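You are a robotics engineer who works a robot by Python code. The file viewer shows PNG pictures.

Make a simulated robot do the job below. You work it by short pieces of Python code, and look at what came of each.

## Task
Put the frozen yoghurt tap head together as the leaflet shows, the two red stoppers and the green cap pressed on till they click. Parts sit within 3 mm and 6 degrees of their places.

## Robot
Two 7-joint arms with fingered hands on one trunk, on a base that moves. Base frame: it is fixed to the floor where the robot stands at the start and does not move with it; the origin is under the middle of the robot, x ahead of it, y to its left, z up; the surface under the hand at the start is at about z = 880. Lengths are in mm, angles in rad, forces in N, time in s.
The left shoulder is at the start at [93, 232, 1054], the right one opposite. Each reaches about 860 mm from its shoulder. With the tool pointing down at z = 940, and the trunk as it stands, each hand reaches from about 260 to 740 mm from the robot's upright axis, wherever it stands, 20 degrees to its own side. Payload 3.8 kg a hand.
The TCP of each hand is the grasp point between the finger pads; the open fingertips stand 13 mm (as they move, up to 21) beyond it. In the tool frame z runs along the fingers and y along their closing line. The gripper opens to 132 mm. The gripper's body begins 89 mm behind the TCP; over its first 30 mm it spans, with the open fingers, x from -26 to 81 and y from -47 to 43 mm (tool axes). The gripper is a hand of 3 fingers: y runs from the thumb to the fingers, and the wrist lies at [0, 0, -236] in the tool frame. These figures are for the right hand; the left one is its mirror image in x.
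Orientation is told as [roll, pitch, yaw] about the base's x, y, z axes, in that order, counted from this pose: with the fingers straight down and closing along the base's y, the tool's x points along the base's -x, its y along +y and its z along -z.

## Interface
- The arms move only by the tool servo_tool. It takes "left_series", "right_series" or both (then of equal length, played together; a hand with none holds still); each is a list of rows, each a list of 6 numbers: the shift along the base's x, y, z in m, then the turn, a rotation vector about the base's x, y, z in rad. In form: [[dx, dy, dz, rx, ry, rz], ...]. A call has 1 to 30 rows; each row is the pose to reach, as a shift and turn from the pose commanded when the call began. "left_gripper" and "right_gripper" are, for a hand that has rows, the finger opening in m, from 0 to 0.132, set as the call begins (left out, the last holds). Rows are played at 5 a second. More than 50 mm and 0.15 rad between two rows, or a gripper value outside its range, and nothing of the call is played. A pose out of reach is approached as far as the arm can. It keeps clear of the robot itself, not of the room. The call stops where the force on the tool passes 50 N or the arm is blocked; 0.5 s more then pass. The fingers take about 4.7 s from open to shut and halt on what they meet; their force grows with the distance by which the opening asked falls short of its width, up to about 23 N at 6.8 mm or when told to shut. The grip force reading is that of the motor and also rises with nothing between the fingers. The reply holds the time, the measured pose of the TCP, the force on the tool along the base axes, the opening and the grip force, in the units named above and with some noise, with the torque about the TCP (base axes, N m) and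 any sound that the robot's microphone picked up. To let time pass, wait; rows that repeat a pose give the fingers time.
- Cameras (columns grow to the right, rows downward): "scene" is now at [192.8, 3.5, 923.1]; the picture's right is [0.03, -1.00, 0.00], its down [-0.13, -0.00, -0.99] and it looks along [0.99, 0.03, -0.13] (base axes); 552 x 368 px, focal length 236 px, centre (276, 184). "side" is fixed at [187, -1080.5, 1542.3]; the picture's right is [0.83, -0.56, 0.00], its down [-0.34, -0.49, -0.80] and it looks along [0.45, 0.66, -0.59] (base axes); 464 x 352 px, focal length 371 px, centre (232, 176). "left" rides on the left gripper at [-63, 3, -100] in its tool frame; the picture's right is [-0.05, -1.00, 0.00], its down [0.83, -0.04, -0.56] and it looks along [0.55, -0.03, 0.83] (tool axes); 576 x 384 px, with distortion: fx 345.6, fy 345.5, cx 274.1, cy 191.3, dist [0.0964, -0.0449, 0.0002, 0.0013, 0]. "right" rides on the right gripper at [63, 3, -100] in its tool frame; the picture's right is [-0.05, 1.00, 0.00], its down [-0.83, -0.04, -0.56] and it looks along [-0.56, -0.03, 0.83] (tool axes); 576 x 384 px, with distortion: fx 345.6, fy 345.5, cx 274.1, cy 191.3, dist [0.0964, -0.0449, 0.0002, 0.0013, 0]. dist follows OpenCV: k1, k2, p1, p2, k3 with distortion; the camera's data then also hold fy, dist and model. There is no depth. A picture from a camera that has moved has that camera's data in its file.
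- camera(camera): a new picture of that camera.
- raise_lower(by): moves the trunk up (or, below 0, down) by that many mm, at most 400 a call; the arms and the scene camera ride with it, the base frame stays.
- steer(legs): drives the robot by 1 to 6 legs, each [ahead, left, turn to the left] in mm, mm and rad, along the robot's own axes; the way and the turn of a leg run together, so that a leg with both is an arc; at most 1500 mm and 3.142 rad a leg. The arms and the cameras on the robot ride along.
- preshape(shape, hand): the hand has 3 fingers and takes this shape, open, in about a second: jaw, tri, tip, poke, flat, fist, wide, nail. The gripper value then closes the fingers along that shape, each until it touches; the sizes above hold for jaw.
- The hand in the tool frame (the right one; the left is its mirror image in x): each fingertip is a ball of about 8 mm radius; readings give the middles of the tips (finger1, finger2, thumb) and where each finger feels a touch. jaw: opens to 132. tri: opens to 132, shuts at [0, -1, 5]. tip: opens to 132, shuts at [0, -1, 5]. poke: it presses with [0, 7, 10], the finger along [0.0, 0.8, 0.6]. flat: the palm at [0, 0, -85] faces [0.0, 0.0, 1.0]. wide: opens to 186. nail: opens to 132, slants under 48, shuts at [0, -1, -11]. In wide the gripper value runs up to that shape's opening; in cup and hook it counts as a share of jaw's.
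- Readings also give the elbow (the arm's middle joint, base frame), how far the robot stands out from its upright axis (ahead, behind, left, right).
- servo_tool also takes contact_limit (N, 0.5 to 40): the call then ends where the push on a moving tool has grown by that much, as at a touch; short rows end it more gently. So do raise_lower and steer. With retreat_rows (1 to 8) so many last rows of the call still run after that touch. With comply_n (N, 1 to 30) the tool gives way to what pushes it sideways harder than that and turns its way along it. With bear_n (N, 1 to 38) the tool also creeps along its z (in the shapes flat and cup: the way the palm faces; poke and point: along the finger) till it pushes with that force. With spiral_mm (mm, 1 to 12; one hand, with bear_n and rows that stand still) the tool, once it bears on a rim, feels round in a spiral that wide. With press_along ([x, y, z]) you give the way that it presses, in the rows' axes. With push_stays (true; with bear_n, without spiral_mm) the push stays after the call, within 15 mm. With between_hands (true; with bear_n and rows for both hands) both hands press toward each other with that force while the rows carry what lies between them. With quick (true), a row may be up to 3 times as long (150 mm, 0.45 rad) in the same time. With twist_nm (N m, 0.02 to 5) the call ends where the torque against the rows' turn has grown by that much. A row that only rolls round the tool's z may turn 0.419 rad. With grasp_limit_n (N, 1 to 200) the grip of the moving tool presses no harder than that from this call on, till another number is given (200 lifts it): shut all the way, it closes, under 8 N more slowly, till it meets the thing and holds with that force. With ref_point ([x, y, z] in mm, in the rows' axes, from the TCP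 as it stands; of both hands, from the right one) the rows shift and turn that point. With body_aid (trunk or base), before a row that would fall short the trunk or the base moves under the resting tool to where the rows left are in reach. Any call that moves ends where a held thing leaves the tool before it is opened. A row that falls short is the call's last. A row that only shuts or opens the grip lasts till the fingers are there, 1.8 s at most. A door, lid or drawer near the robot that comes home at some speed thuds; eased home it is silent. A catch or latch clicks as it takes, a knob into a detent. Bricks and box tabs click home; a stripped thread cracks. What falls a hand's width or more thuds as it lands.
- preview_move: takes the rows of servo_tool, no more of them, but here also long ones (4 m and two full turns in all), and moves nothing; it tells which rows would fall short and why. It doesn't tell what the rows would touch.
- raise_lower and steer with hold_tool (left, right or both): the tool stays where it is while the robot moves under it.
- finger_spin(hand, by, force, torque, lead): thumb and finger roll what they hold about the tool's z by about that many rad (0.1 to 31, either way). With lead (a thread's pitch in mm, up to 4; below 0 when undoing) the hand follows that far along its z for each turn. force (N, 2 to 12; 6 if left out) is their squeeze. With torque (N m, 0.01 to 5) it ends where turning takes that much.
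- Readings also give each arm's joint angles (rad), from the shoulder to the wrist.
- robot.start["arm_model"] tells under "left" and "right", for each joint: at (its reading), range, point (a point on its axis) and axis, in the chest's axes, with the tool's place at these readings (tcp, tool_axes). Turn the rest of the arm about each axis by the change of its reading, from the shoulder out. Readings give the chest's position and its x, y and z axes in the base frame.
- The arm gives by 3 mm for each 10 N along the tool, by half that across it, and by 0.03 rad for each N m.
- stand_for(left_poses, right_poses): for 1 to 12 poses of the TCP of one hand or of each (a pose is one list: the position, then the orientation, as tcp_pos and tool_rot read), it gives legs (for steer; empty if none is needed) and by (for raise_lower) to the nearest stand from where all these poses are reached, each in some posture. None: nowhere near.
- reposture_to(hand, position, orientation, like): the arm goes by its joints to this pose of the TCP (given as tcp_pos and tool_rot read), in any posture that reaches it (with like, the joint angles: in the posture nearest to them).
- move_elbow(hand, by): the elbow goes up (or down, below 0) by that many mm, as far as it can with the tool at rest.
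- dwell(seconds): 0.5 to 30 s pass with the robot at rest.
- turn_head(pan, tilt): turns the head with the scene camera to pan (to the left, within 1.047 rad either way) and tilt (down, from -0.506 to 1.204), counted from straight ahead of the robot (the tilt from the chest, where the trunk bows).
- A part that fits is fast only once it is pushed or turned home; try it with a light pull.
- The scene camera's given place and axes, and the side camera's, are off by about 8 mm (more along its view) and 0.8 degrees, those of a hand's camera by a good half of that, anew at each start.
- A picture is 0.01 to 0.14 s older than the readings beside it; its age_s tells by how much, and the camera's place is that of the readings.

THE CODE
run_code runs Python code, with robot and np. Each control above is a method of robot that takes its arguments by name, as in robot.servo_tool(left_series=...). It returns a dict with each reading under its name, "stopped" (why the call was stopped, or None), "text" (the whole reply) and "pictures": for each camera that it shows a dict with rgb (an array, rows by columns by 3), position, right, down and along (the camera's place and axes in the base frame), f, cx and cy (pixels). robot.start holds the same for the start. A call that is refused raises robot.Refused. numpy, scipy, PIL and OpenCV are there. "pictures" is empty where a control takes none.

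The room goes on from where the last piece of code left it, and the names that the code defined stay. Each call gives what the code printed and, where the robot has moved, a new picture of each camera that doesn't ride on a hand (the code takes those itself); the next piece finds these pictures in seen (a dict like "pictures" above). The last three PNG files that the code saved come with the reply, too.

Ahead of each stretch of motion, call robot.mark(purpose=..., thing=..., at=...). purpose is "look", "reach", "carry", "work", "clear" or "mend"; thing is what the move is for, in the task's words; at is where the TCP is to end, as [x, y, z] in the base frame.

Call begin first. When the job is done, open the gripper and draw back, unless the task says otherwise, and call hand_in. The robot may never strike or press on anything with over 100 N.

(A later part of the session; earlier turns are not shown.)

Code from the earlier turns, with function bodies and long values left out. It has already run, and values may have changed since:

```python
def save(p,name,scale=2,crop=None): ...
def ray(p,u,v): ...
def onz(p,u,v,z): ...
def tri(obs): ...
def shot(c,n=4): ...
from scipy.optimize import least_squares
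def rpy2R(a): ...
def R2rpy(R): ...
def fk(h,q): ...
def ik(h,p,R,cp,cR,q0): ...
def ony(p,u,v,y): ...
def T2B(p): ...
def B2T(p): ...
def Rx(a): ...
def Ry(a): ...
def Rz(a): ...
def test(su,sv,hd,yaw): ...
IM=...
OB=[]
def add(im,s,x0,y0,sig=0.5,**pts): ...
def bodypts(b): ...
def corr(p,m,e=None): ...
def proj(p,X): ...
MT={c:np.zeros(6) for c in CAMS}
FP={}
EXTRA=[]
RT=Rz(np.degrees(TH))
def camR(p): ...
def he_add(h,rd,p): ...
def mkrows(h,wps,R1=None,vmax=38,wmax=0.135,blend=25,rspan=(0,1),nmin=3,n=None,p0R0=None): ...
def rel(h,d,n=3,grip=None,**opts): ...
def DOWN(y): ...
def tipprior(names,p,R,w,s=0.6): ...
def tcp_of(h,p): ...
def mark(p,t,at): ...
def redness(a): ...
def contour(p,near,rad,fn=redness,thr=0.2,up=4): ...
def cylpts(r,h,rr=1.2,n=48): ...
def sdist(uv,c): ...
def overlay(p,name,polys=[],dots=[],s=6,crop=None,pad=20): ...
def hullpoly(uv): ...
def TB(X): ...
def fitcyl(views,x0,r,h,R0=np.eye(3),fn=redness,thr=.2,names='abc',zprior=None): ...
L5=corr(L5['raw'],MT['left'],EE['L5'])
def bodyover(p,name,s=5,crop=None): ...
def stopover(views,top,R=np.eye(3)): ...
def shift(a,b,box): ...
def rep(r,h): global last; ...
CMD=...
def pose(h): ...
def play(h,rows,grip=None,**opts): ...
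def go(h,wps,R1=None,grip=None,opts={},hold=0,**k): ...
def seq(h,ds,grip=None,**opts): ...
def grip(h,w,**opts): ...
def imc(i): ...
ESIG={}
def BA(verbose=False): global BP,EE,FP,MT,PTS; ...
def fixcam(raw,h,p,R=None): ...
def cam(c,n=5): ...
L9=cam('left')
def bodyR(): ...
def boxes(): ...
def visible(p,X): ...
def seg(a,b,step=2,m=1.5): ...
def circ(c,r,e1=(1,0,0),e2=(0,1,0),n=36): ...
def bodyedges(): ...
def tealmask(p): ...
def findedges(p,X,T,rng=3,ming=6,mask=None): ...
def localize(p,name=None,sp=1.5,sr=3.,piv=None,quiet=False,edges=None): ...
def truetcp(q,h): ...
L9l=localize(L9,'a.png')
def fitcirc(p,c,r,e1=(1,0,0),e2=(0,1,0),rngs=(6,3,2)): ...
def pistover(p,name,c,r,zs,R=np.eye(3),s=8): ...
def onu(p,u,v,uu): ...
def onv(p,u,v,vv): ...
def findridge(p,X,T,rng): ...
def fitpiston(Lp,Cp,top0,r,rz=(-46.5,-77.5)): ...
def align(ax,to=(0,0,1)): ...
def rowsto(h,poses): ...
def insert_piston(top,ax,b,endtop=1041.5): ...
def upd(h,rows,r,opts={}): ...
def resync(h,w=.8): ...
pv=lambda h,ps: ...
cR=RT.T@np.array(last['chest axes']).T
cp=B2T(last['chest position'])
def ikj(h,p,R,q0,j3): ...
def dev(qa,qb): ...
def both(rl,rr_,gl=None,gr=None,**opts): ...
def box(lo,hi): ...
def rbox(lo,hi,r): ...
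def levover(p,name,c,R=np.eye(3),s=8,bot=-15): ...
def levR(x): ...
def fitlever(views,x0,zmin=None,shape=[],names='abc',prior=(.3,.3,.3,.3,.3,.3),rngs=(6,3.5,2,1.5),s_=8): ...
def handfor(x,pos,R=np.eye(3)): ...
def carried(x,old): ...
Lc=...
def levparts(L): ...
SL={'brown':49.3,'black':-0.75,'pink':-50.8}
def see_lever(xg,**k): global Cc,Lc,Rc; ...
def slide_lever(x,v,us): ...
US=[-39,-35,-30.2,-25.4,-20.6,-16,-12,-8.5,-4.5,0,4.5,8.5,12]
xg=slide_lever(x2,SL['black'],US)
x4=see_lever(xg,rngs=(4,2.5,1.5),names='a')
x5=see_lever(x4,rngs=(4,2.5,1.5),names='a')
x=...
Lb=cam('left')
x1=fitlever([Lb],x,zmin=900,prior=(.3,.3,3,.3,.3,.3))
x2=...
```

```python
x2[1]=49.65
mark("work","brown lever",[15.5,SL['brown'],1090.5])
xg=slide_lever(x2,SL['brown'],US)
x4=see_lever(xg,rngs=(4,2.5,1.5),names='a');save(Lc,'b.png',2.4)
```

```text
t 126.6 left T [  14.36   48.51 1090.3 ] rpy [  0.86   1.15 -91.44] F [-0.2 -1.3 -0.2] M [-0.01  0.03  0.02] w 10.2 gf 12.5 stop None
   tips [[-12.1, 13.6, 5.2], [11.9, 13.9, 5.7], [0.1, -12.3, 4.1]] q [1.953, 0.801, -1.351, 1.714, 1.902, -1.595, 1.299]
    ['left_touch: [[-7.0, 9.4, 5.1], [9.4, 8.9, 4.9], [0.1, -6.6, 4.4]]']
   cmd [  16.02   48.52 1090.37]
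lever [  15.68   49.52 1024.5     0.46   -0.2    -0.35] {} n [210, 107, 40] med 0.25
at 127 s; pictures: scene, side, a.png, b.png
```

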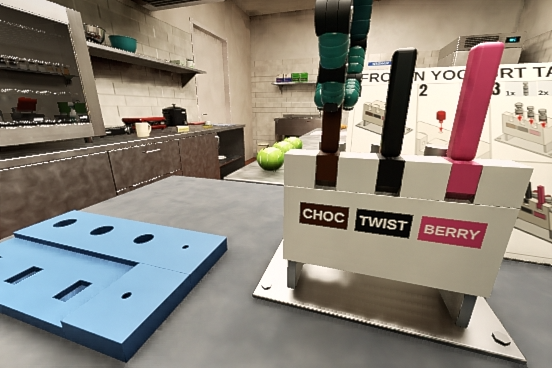

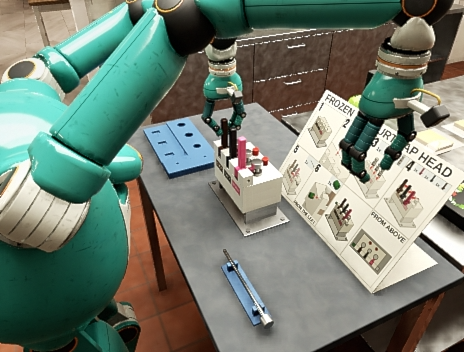

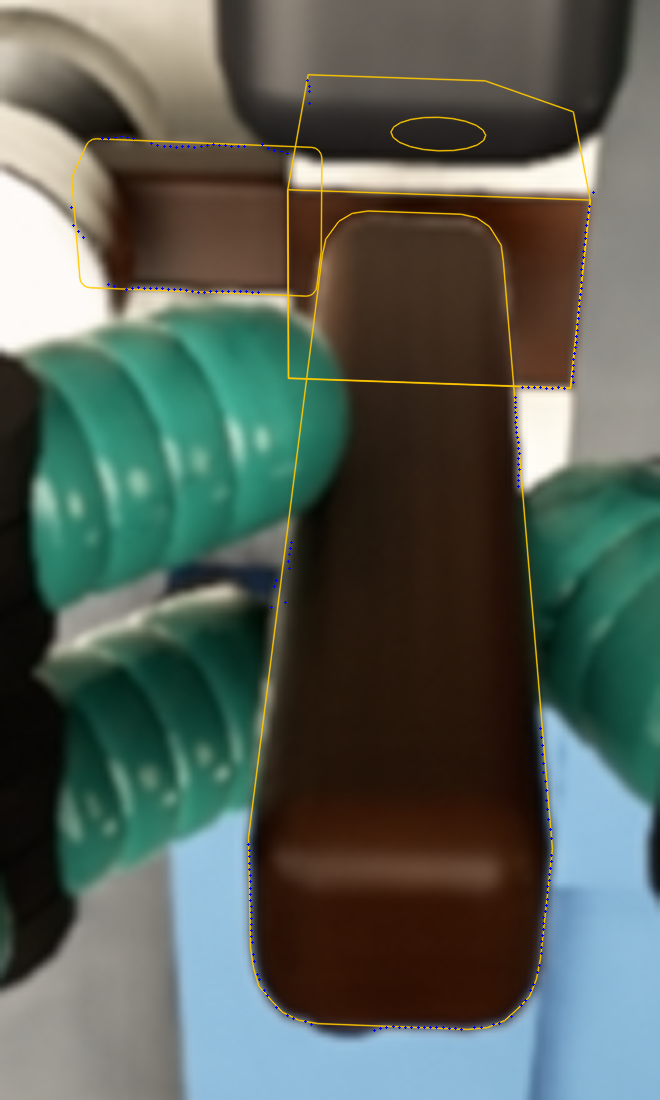

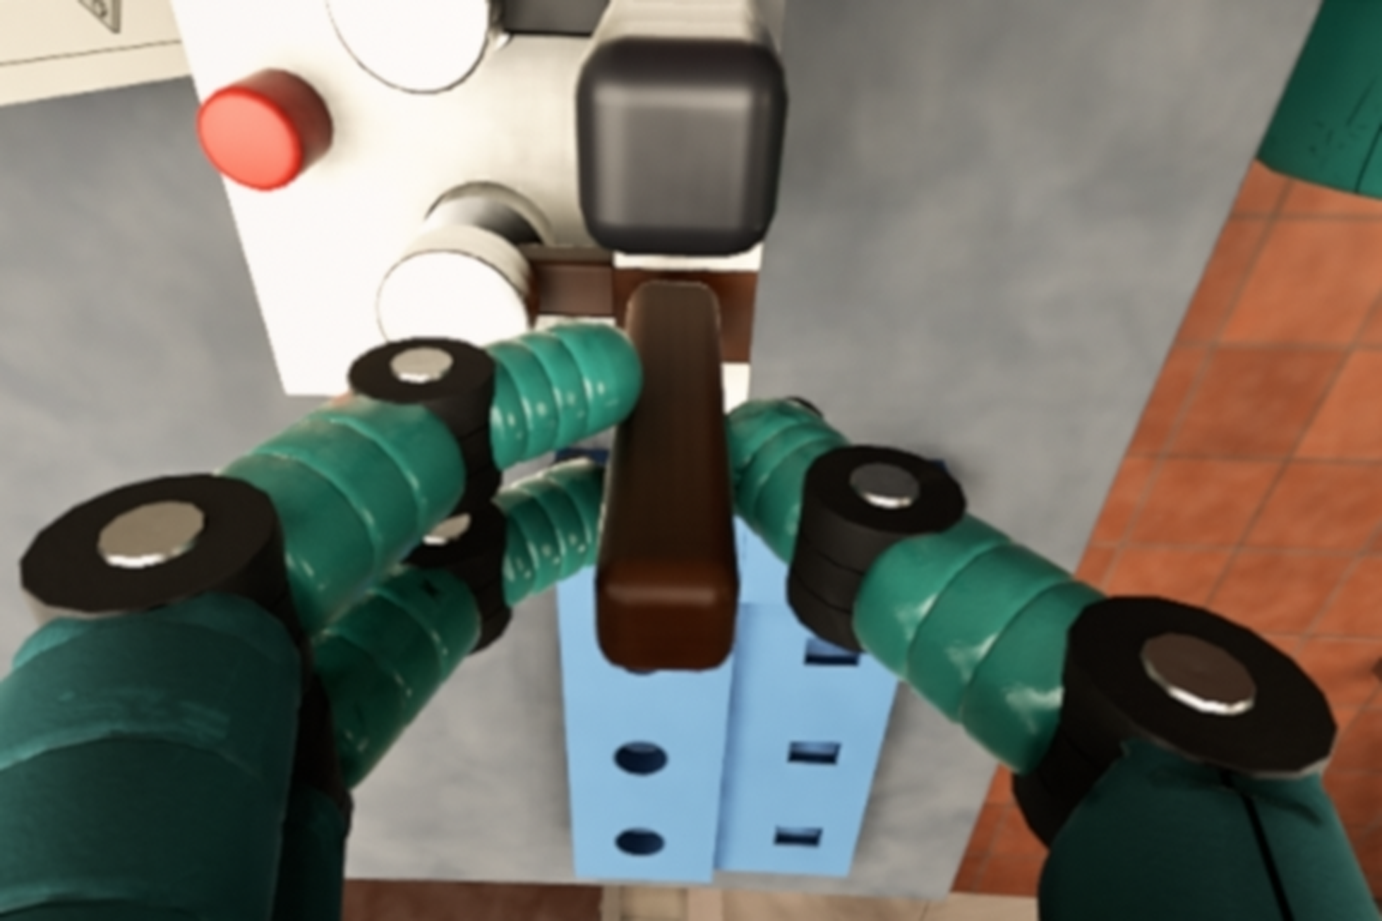

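```python
mark("clear","brown lever",[16,140,1100])
grip('left',31)
Lf=cam('left');Rf=localize(cam('right',8));Sf=cam('side',8)
save(Lf,'a.png',8,(200,80,350,200));save(Rf,'b.png',9,(365,5,455,130));save(Sf,'c.png',12,(210,240,285,335))
def greenness(a): a=a.astype(float);return (a[...,1]-np.maximum(a[...,0],a[...,2]))/(a.sum(-1)+30)
vs=[(imc('R0'),16),(imc('R1'),14),(L9l,26)]
cs=[(p,contour(p,FP['cap']-[0,0,10],rad,greenness,.09)[0]) for p,rad in vs]
f=lambda x:np.concatenate([sdist(proj(p,TB(cylpts(x[3],x[2]-880,1.)+x[:3])),c) for p,c in cs])
s=least_squares(f,np.r_[B2T(FP['cap']),10],loss='soft_l1',f_scale=.5);print('cap',s.x,s.fun.std())
print('leaflet',B2T(onz(L9l,480/2.4,189/2.4,880)),B2T(onz(imc('R1'),337/2,571/2,881)),B2T(tri([(imc('C1'),448,131),(imc('C0'),449,68.5),(imc('S0'),326,89.5),(imc('C2'),883/2.5,178/2.5)])[0]))
```

```text
t 127.8 left T [  14.27   48.39 1090.5 ] rpy [  0.86   1.15 -91.44] F [0.4 0.5 0. ] M [-0.01 -0.01  0.  ] w 28.5 gf 0.1 stop None
   tips [[-11.7, 22.9, 5.1], [11.7, 23.5, 6.0], [0.3, -24.3, 5.5]] q [1.953, 0.801, -1.351, 1.714, 1.902, -1.595, 1.299]
    ['left_mean force: [-0.15, 0.03, 0.02]', 'right_mean force: [0.09, -0.37, -0.25]']
   cmd [  16.02   48.52 1090.37]
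loc n 322 med 0.16 dpos [-0.72  0.76  0.49] drot mrad [ 1.1 -0.9  2.7]
cap [303.124 104.    900.499   9.56 ] 1.0250552857039785
leaflet [160.069  40.598 880.   ] [353.881  37.016 881.   ] [ 306.548   38.687 1146.152]
at 128 s; pictures: scene, side, a.png, b.png, c.png
```

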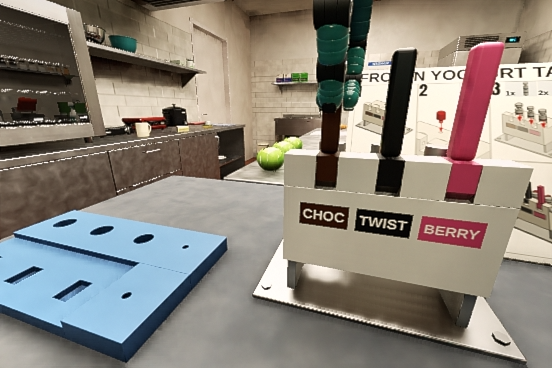

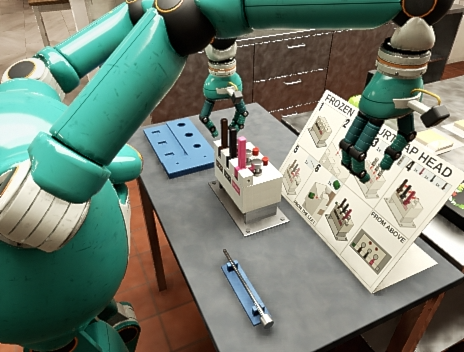

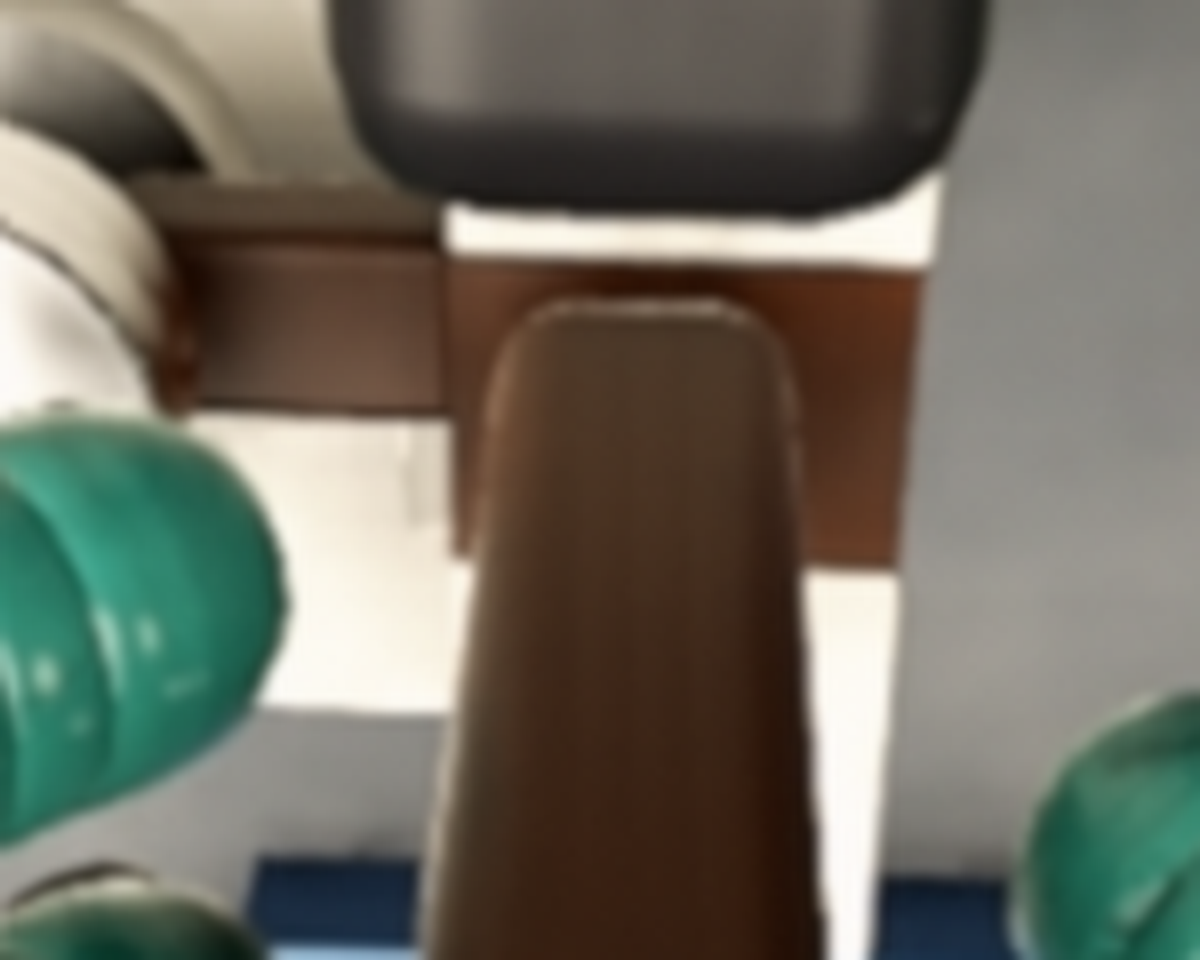

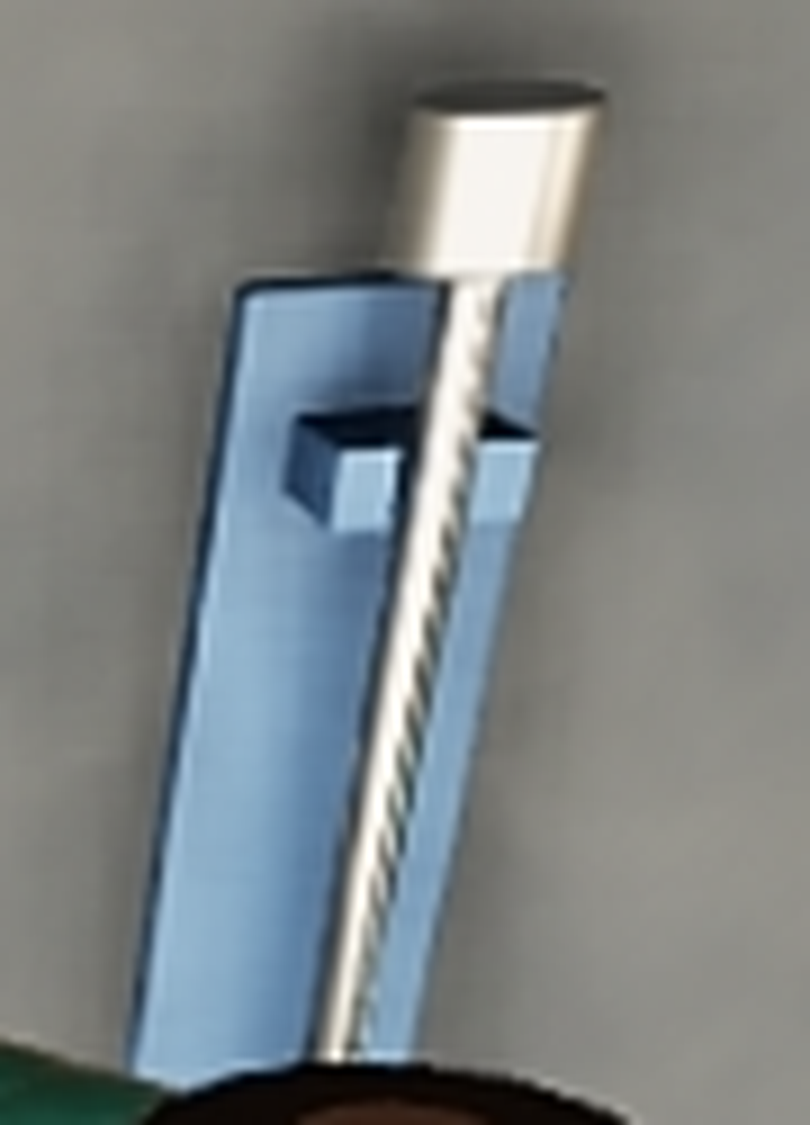

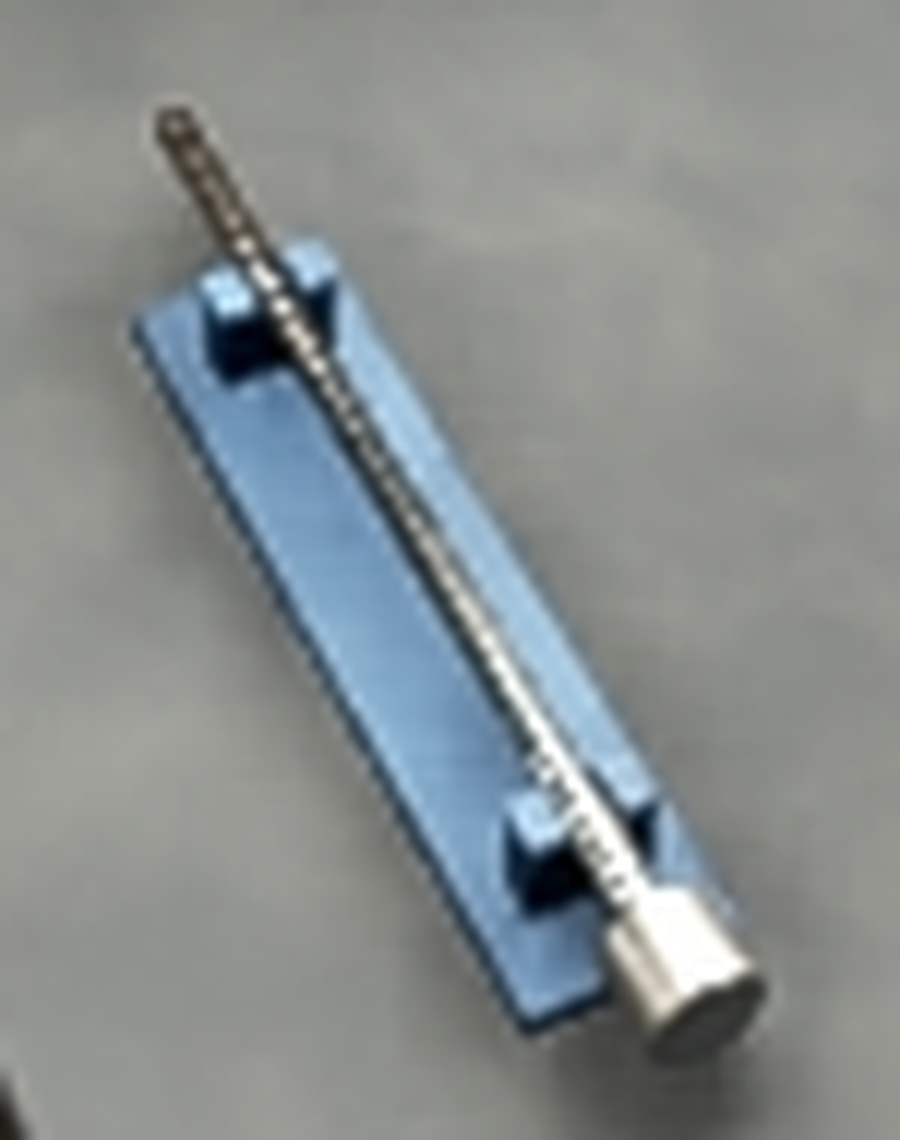

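```python
Sl=localize(Sf,sp=4,sr=5)
for n,a,b in [('head end',(511,96),(708,1019)),('cradle far top',(338,451),(657,801)),('cradle near top',(541,440),(530,852)),('plate far',(243,294),(741,921))]:
    X,e=tri([(Rf,365+a[0]/9,5+a[1]/9),(Sl,210+b[0]/12,240+b[1]/12)]);print(n,B2T(X),e)
for z in (903,906):
    print(z,[B2T(onz(Rf,365+a/9,5+b/9,z)).round(1) for a,b in[(471,290),(340,1050),(480,272),(360,532)]],[B2T(onz(Sl,210+a/12,240+b/12,z)).round(1) for a,b in[(172,118),(440,570),(620,880)]])
RC=Rz(-20)@Ry(-25)@DOWN(-180);print(RC)
capc=np.array([303.1,104,894.5]);pc=capc-RC@[0,2,4.5]
RP=Rx(-65)@DOWN(-90)
pv('left',[([16,150,1100],DOWN(-100)),([230,170,1020],RC),(pc-RC[:,2]*45,RC),(pc,RC),(pc+[-20,20,60],RC),([60,190,1040],RP),([14,135,1030],RP),([14,105,1030],RP)])
q=np.array(last['left_joint angles']);q[6]=-1
for p,R in [(pc,RC),([14,105,1030],RP)]:
    q,e,pts=ik('left',p,R,cp,cR,q);print(e,q.round(2),pts[[3,5]].round())
```

```text
loc n 675 med 0.22 dpos [ 1.56  2.09 -1.03] drot mrad [-1.7 -2.   2. ]
head end [ -79.876 -362.978  908.062] [array([0.2, 0.6]), array([0.3, 0.3])]
cradle far top [ -67.454 -324.517  905.936] [array([0.2, 0.5]), array([0.2, 0.2])]
cradle near top [ -91.268 -324.823  907.867] [array([0.1, 0.2]), array([0.1, 0.1])]
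plate far [ -58.799 -339.461  887.192] [array([0.3, 0.7]), array([0.3, 0.3])]
903 [array([ -81. , -341.9,  903. ]), array([ -82.1, -243.7,  903. ]), array([ -81.7, -343.9,  903. ]), array([ -72.7, -314.3,  903. ])] [array([ -77.6, -153. ,  903. ]), array([ -78.1, -266.8,  903. ]), array([ -79. , -332.4,  903. ])]
906 [array([ -79.9, -342.5,  906. ]), array([ -81., -245.,  906.]), array([ -80.5, -344.5,  906. ]), array([ -71.6, -315.1,  906. ])] [array([ -78.7, -155.5,  906. ]), array([ -79.2, -268.7,  906. ]), array([ -80. , -334.1,  906. ])]
[[ 0.852 -0.342  0.397]
 [-0.31  -0.94  -0.145]
 [ 0.423  0.    -0.906]]
every row is in reach
left fingertips at the last pose, as now bent (base frame): [[651.0, -361.0, 1039.0], [653.0, -352.0, 1017.0], [606.0, -348.0, 1028.0]]
0.0014992608043256101 [ 1.59  0.5  -1.5   0.75  1.6  -0.94 -1.32] [[ -56.  269. 1170.]
 [ 208.  141. 1113.]]
0.009847984820673344 [ 1.17  1.36 -1.15  1.92  2.64 -0.75  0.21] [[-207.  513. 1186.]
 [  14.  319. 1130.]]
at 128 s; pictures: scene, side
```

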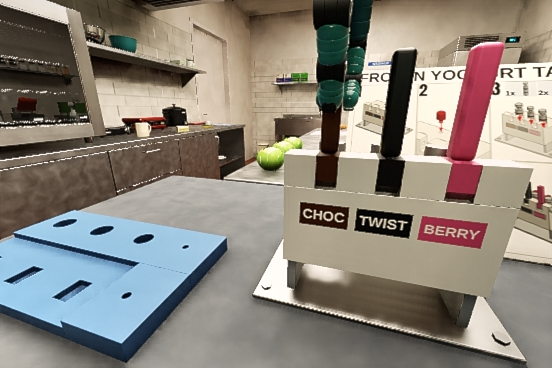

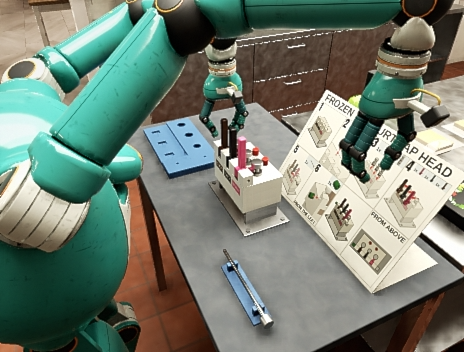

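```python
IM['Rf']=(Rf['raw'],'right')
for n in ['tBR','tFR','eF7','eB7','bBR','bFR','tBL','eF0','eB0','eF3','eB3','pBR']:
    OB.append(('Rf',n,*proj(Rf,PTS[n])[0],0.4))
c=CMD['left'][0]
ph=pc-RC[:,2]*42
rl=mkrows('left',[[c[0],c[1]+135,1100],ph-RC[:,2]*75+[0,25,0],ph],RC,blend=[70,50],rspan=(.16,.92))
rr_=mkrows('right',[[-79.7,-291,1040],[-79.7,-291,940]],blend=[60],n=len(rl))
t=robot.preview_move(left_series=rl,right_series=rr_)['text'];print(len(rl),t)
if t.startswith('every'):
    mark("reach","pivot rod",[-79.7,-291,911.5])
    robot.turn_head(pan=-0.3,tilt=0.3)
    both(rl,rr_,gl=36,gr=26)
    Lg=cam('left');Rg=cam('right');Cg=cam('scene');Sg=cam('side')
    save(Lg,'a.png',2.4);save(Rg,'b.png',2.4);save(Cg,'c.png',5,(300,170,552,368))
```

```text
25 every row is in reach
left fingertips at the last pose, as now bent (base frame): [[880.0, -399.0, 927.0], [900.0, -410.0, 936.0], [913.0, -364.0, 932.0]]
right fingertips at the last pose, as now bent (base frame): [[449.0, -732.0, 935.0], [452.0, -708.0, 935.0], [501.0, -728.0, 936.0]]
t 134.5 left T [285.15 114.19 936.6 ] rpy [  0.    25.27 159.51] F [ 0.6  0.2 -0.3] M [ 0.02 -0.01  0.  ] w 34.6 gf 0.1 stop None
   tips [[-12.5, 26.2, 5.3], [11.5, 25.6, 5.8], [-0.6, -26.6, 4.7]] q [1.585, 0.628, -1.361, 0.983, 1.461, -1.044, -1.213]
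t 134.5 right T [ -79.36 -291.57  939.3 ] rpy [ 0.17 -0.06 90.13] F [ 0.2 -0.8  0.9] M [-0.01 -0.01  0.01] w 25.0 gf 0.0 stop None
   tips [[11.9, 20.3, 5.0], [-11.6, 20.9, 4.8], [-0.6, -21.8, 4.3]] q [2.349, -0.257, 2.503, 2.306, 1.52, 1.121, -1.433]
at 135 s; pictures: scene, side, a.png, b.png, c.png
```

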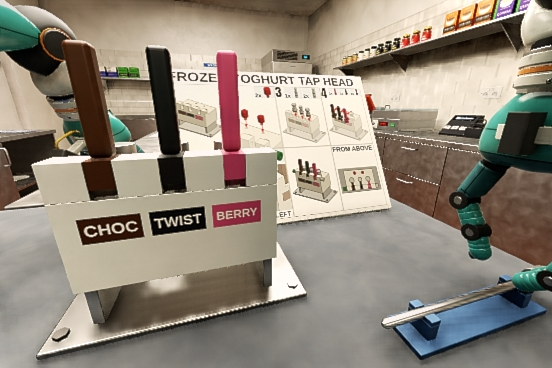

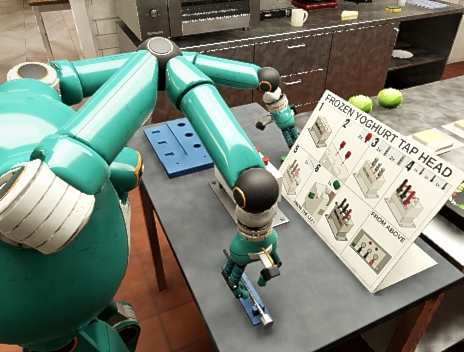

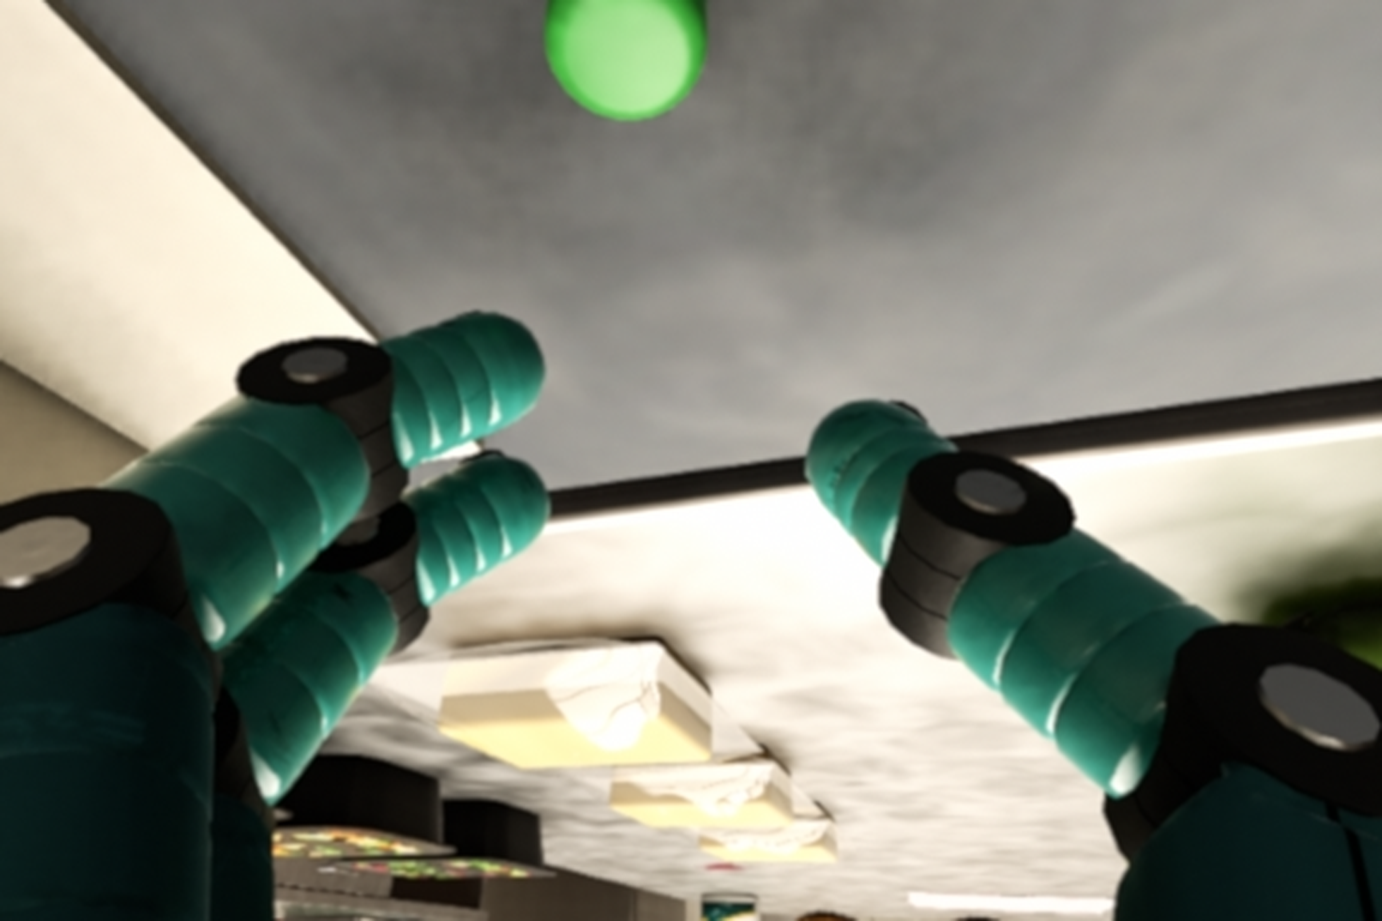

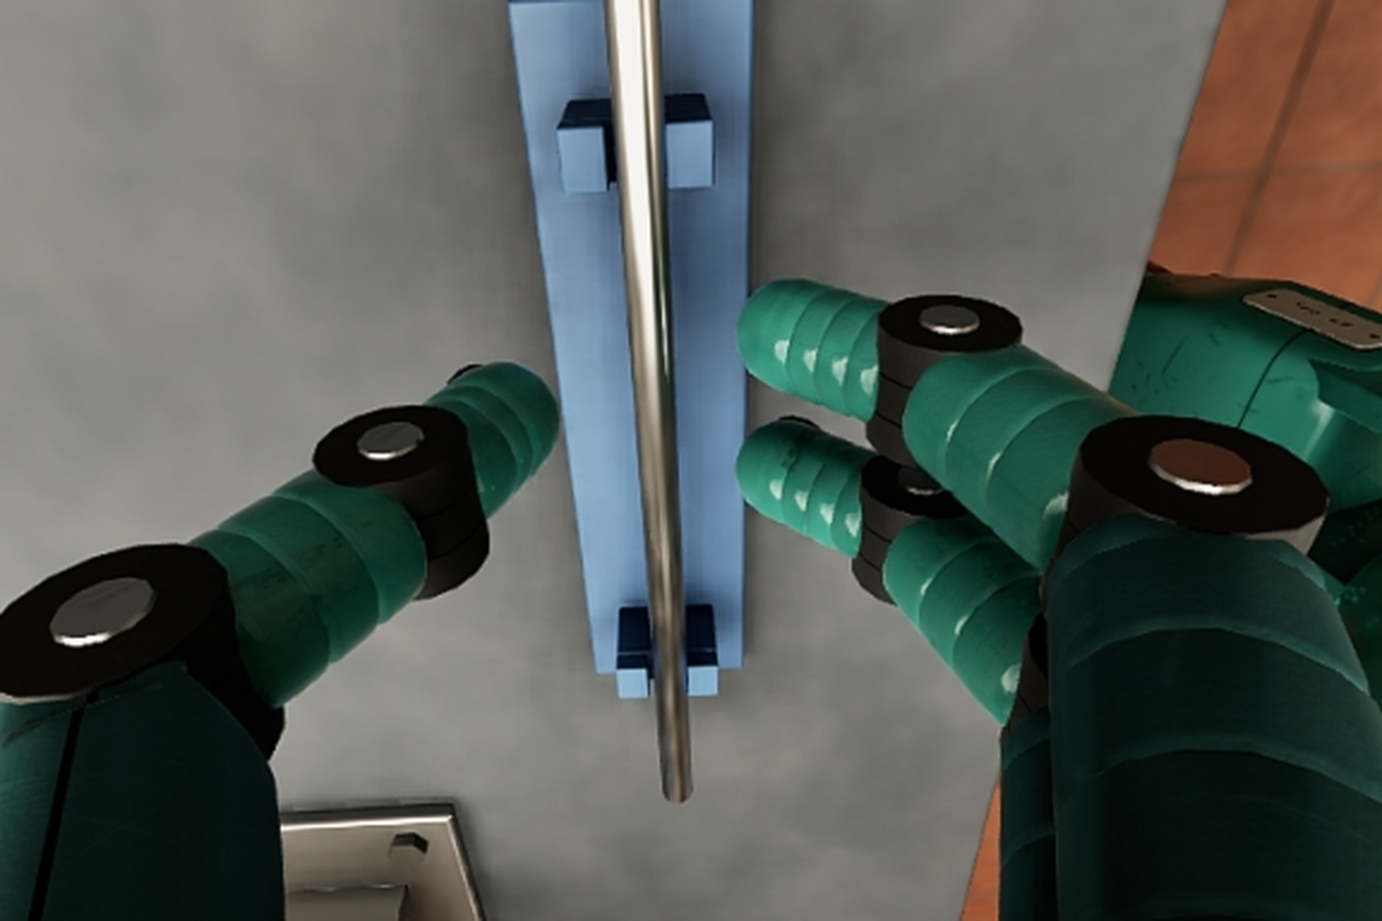

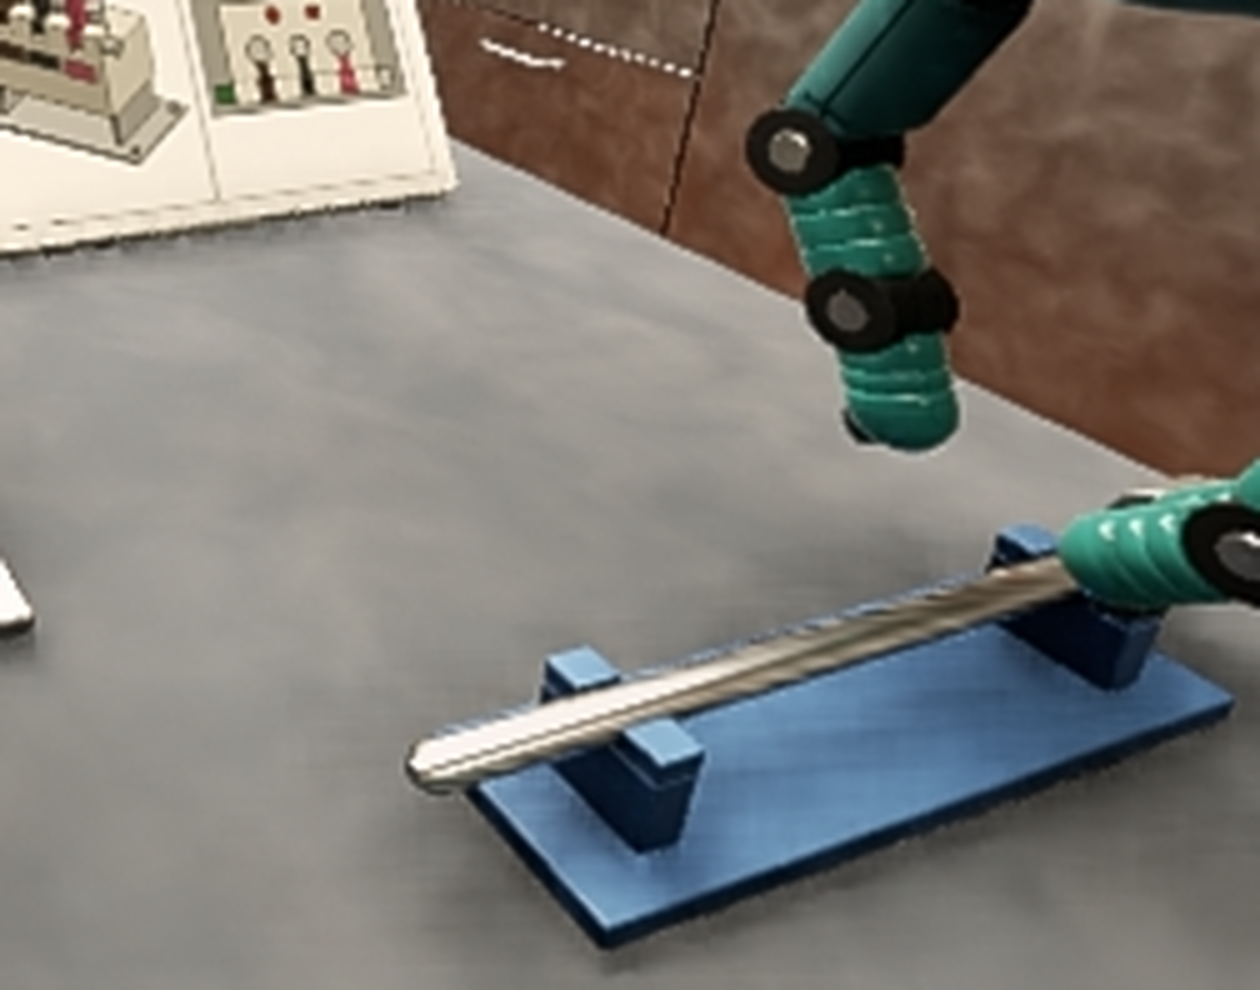

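```python
for n,p,uv in [('R0',imc('R0'),(187.3,342.8)),('R1',imc('R1'),(202.5,276)),('C1',imc('C1'),(415.5,215)),('L9',L9l,(64/2.4,358/2.4)),('Lg',Lg,(626/2.4,52/2.4))]:
    print(n,B2T(onz(p,*uv,901)),proj(p,T2B([303,104,901])),B2T(p['position']))
print(CMD['left'],B2T(Lg['given']['position']),Lg['given']['along']@RT,Lg['along']@RT)
save(L5,'a.png',2);save(L9,'b.png',2)
```

```text
R0 [299.483 104.07  901.   ] [[187.297 344.209]] [-194.747  177.906 1214.172]
R1 [299.888 105.005 901.   ] [[201.935 277.162]] [-190.776  178.589 1348.098]
C1 [294.29  107.217 901.   ] [[415.555 214.278]] [-456.754  386.704 1094.841]
L9 [302.05  102.334 901.   ] [[ 26.219 150.9  ]] [  90.991  -41.74  1153.429]
Lg [247.6   117.023 901.   ] [[275.985 146.874]] [191.23  142.067 994.359]
[array([285.317, 112.601, 936.643]), array([[ 0.852, -0.342,  0.397],
       [-0.31 , -0.94 , -0.145],
       [ 0.423, -0.   , -0.906]])] [ 189.184  145.195 1001.   ] [ 0.813 -0.272 -0.516] [ 0.811 -0.277 -0.515]
at 135 s; pictures: a.png, b.png
```

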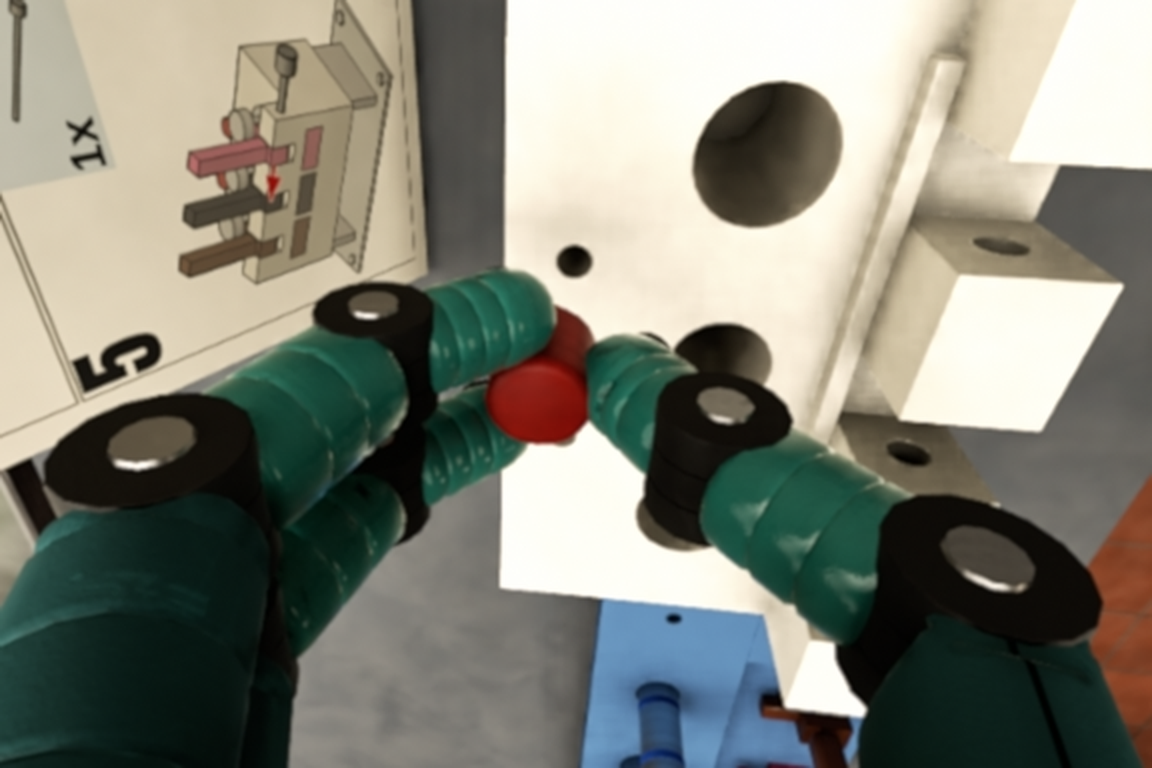

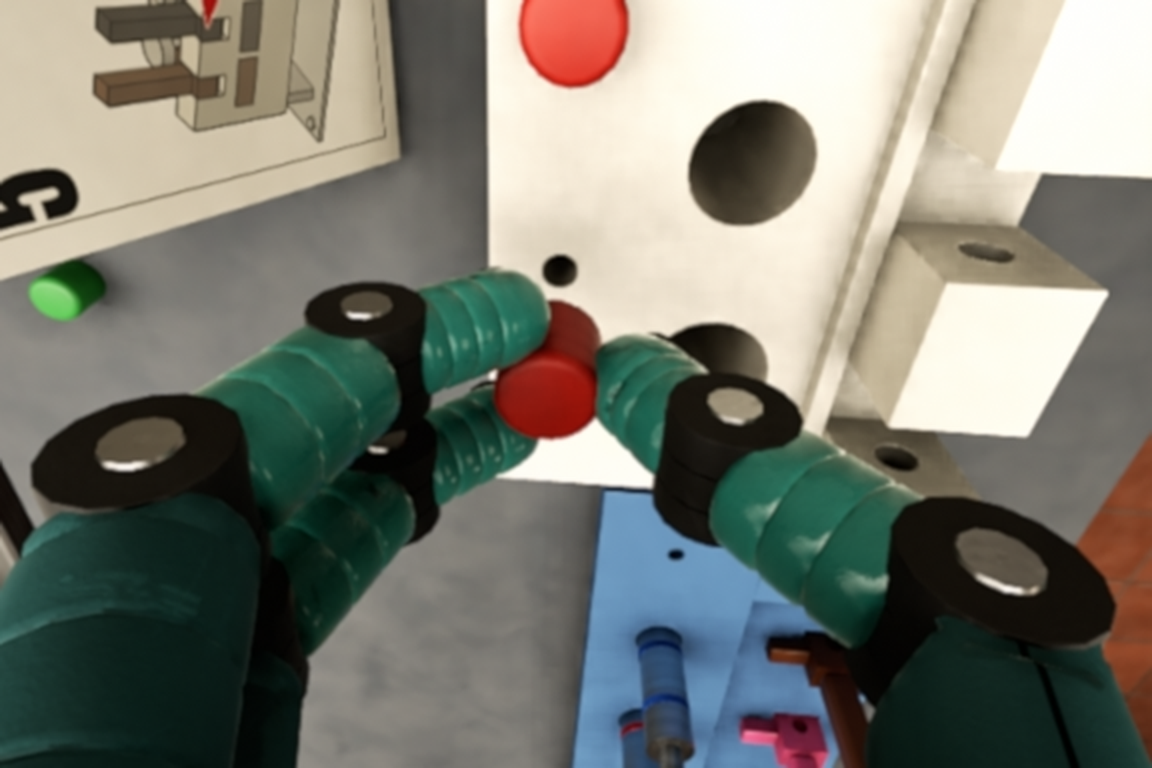

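```python
Cgl=localize(Cg,sp=2.5,sr=6)
IM['Rg']=(Rg['raw'],'right');IM['Cg']=(Cg['raw'],'scene');ESIG['Cg']=1.0
for n in ['tFL','tFR','eF7','eF0','bFL','bFR','eB0','eB7','l1a','pFL','pFR']: OB.append(('Cg',n,*proj(Cgl,PTS[n])[0],0.3))
add('Rg',2.4,0,0,cA=(617,669),cB=(619,698),cC=(718,667),cD=(718,694),hpA=(743,667),cE=(556,127),cF=(564,193),cG=(712,120),cH=(713,185),hpB=(509,2))
add('Cg',5,300,170,cA=(590,645),cB=(546,658),cC=(705,752),cD=(661,769),hpA=(603,930),cF=(997,532))
add('Rf',9,365,5,cE=(338,451),cF=(329,532),cG=(541,440),cH=(521,518),hpB=(243,294))
add('Rg',2.4,0,0,sig=1.2,f1_g=(792,334),f2_g=(786,469),th_g=(503,419))
add('Cg',5,300,170,sig=0.8,th_g=(908,408),f2_g=(1118,558))
pg,Rgg=T2B(CMD['right'][0]),RT@CMD['right'][1]
EXTRA.append(tipprior(['f2_g','f1_g','th_g'],pg,Rgg,25.5))
BA(True);print(MT)
for n in ['cA','cB','cC','cD','cE','cF','cG','cH','hpA','th_g','f2_g','tFL','tFR','eh7']: print(n,B2T(PTS[n]).round(2))
```

```text
loc n 600 med 0.24 dpos [ 0.65 -0.15 -0.71] drot mrad [ 0.2 -3.   3.6]
L2 rms 0.40 [-0.1 -0.5 -0.3] [ 0.  -0.1  0.5] [('trM', [-1.2, 0.2])]
C2 rms 0.28 [-0.  -0.   0.2] [0.2 0.6 0.3] []
R1 rms 0.30 [-1.1 -0.3 -2. ] [1.9 0.  1. ] []
R0 rms 0.45 [ 0.4 -0.   1.4] [-1.1 -0.   0. ] []
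R2 rms 0.27 [-0.1 -0.2  0.1] [-0.  -0.2 -0.2] []
C1 rms 0.37 [-0.1 -0.1 -0.1] [-0.5  0.5  0. ] []
C0 rms 0.37 [ 0.1  0.1 -0.1] [-0.4 -0.8 -0.1] []
L0 rms 0.23 [ 0.2 -0.2 -0. ] [0.2 0.2 0.1] []
L1 rms 0.37 [-0.4  0.1  0.1] [-0.5 -0.2 -0. ] []
S0 rms 0.20 [-0. -0. -0.] [ 0.  -0.   0.1] []
L3 rms 0.49 [ 0.1  0.5 -0. ] [-0.1 -0.1 -0.3] []
C3 rms 0.30 [ 0.1 -0.1  0. ] [0.1 0.4 0.1] []
L5 rms 0.47 [ 0.2 -0.6  0.1] [ 0.2 -0.  -0.3] []
L7 rms 0.11 [ 0.4 -0.5 -0.2] [ 0.1 -0.1 -0.1] []
Rf rms 0.06 [-0.4  0.5  0.3] [-0.6  0.5 -0.6] []
Rg rms 0.17 [-0.1 -0.1 -0.1] [ 0.1  0.  -0. ] []
Cg rms 0.16 [ 0.6  0.6 -0.1] [ 0.5 -0.6 -0.3] []
{'left': array([ -1.324,  -5.468,   3.838,  -4.538, -12.452,  -0.976]), 'right': array([-0.011,  0.351, -0.266, -2.106,  8.423,  3.021]), 'scene': array([-1.607,  4.01 , -0.932, -8.072,  2.639,  0.485]), 'side': array([ 0.498,  1.325, -1.732,  3.28 , -2.281,  6.127])}
cA [ -67.3  -205.39  907.28]
cB [ -67.07 -195.26  907.06]
cC [ -90.95 -204.53  907.03]
cD [ -90.95 -194.9   906.62]
cE [ -67.23 -324.76  906.01]
cF [ -67.38 -315.14  906.82]
cG [ -90.95 -325.02  908.38]
cH [ -91.11 -315.17  906.86]
hpA [ -98.61 -179.98  885.39]
th_g [ -58.08 -291.19  935.91]
f2_g [-100.11 -279.11  935.05]
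tFL [   1.4    87.42 1010.2 ]
tFR [   1.    -88.45 1010.2 ]
eh7 [  14.16  -88.48 1025.57]
at 135 s; pictures: none, as the robot has not moved
```

```python
def fitrod(views,x0,vref,names='abc',fitr=False,rngs=(5,3,2,1.5),r0=None,prior=.2,s_=6):
    # x: u,z at vref, du/dv, dz/dv (per 100 mm); views: (pic,[(v0,v1),..])
    def model(x):
        out=[];c=T2B([x[0],vref,x[1]]);ax=RT@np.array([x[2]/100,1,x[3]/100]);a=ax/np.linalg.norm(ax);r=x[4]
        for p,spans in views:
            d=c-p['position'];d-=a*(d@a);D=np.linalg.norm(d);d/=D;s=np.cross(a,d)
            for v0,v1 in spans:
                for sg in(1,-1):
                    o=r*(sg*s*np.sqrt(1-(r/D)**2)-d*r/D);vs=np.arange(v0,v1,1.)
                    out.append((p,c+o+np.outer(vs-vref,ax),np.tile(a,(len(vs),1))))
        return out
    x=np.r_[x0,r0 or RODR];x00=x.copy();mk={id(p):tealmask(p) for p,_ in views}
    for rng in rngs:
        ms=[findedges(p,X,T,rng,ming=4,mask=mk[id(p)]) for p,X,T in model(x)]
        f=lambda x:np.concatenate([((proj(p,X)-c)*n).sum(1)[ok] for (p,X,T),(c,n,ok) in zip(model(x if fitr else np.r_[x[:4],x00[4]]),ms)]+[(x-x00)*prior])
        s=least_squares(f,x,loss='cauchy',f_scale=rng/4);x=s.x
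    for (P_,_),nm in zip(views,names):
        overlay(P_,nm+'.png',[proj(p,X) for p,X,T in model(x) if p is P_],[c[ok] for (p,X,T),(c,n,ok) in zip(model(x),ms) if p is P_],s=s_,pad=25)
    print('rod',x.round(2),np.median(np.abs(s.fun)).round(2),len(s.fun));return x[:4]
RODR=3.9
xr=fitrod([(imc('Rg'),[(-338,-160)]),(imc('Cg'),[(-312,-158)])],[-79.1,906.9,0,0],-291,fitr=True,rngs=(2.5,2,1.5))
print(onu(imc('Cg'),300+412/5,170+772/5,-79.1))
```

```text
rod [-79.87 905.9    0.16  -0.17   3.92] 0.18 528
[ -79.1   -155.535  905.816]
at 135 s; pictures: a.png, b.png
```

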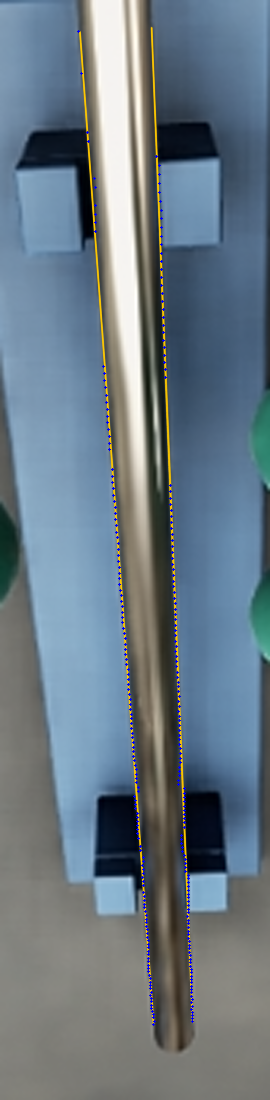

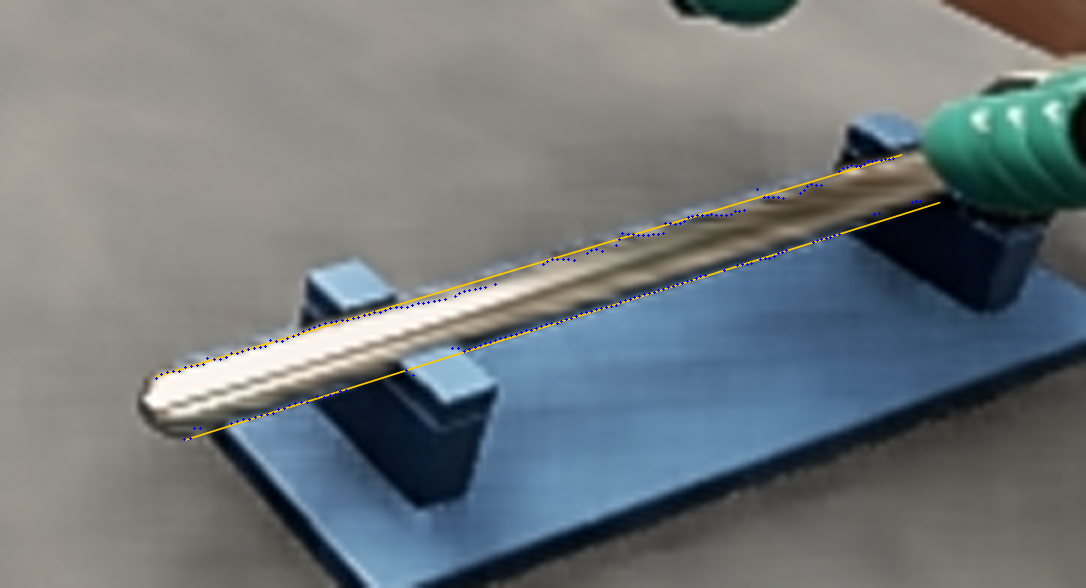

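```python
RODR=3.92
go('right',[[-80.0,-291,910.0]],vmax=12)
grip('right',0,grasp_limit_n=16)
Rh=cam('right');Ch=localize(cam('scene'),sp=2.5,sr=6)
xr1=fitrod([(Rh,[(-338,-310),(-265,-160)]),(Ch,[(-270,-158)])],xr,-291);save(Rh,'c.png',2.4)
```

```text
t 135.7 right T [ -80.66 -291.07  910.  ] rpy [ 0.17 -0.06 90.13] F [ 0.5  0.7 -0.3] M [ 0.03 -0.01 -0.01] w 25.0 gf 0.1 stop None
   tips [[11.9, 20.3, 5.0], [-11.6, 20.9, 4.8], [-0.6, -21.8, 4.3]] q [2.281, -0.262, 2.541, 2.293, 1.613, 1.089, -1.468]
   cmd [ -80. -291.  910.]
t 137.3 right T [ -80.38 -290.92  910.1 ] rpy [ 0.    0.06 90.13] F [1.1 0.2 0.5] M [-0.04  0.    0.  ] w 4.0 gf 16.1 stop None
   tips [[11.7, 9.5, 4.7], [-12.1, 9.6, 5.4], [-0.2, -8.6, 4.7]] q [2.283, -0.262, 2.543, 2.295, 1.614, 1.089, -1.468]
    ['left_mean force: [-0.01, 0.15, -0.15]', 'right_mean force: [0.1, -0.22, 0.13]', 'right_touch: [[11.8, 4.6, 4.8], [-12.2, 3.6, 5.3], [0.0, -3.4, 3.8]]']
   cmd [ -80. -291.  910.]
loc n 606 med 0.23 dpos [ 0.49 -0.06 -0.55] drot mrad [ 0.5 -2.5  3. ]
rod [-80.31 907.54   0.26   0.15   3.92] 0.25 405
at 137 s; pictures: scene, side, a.png, b.png, c.png
```

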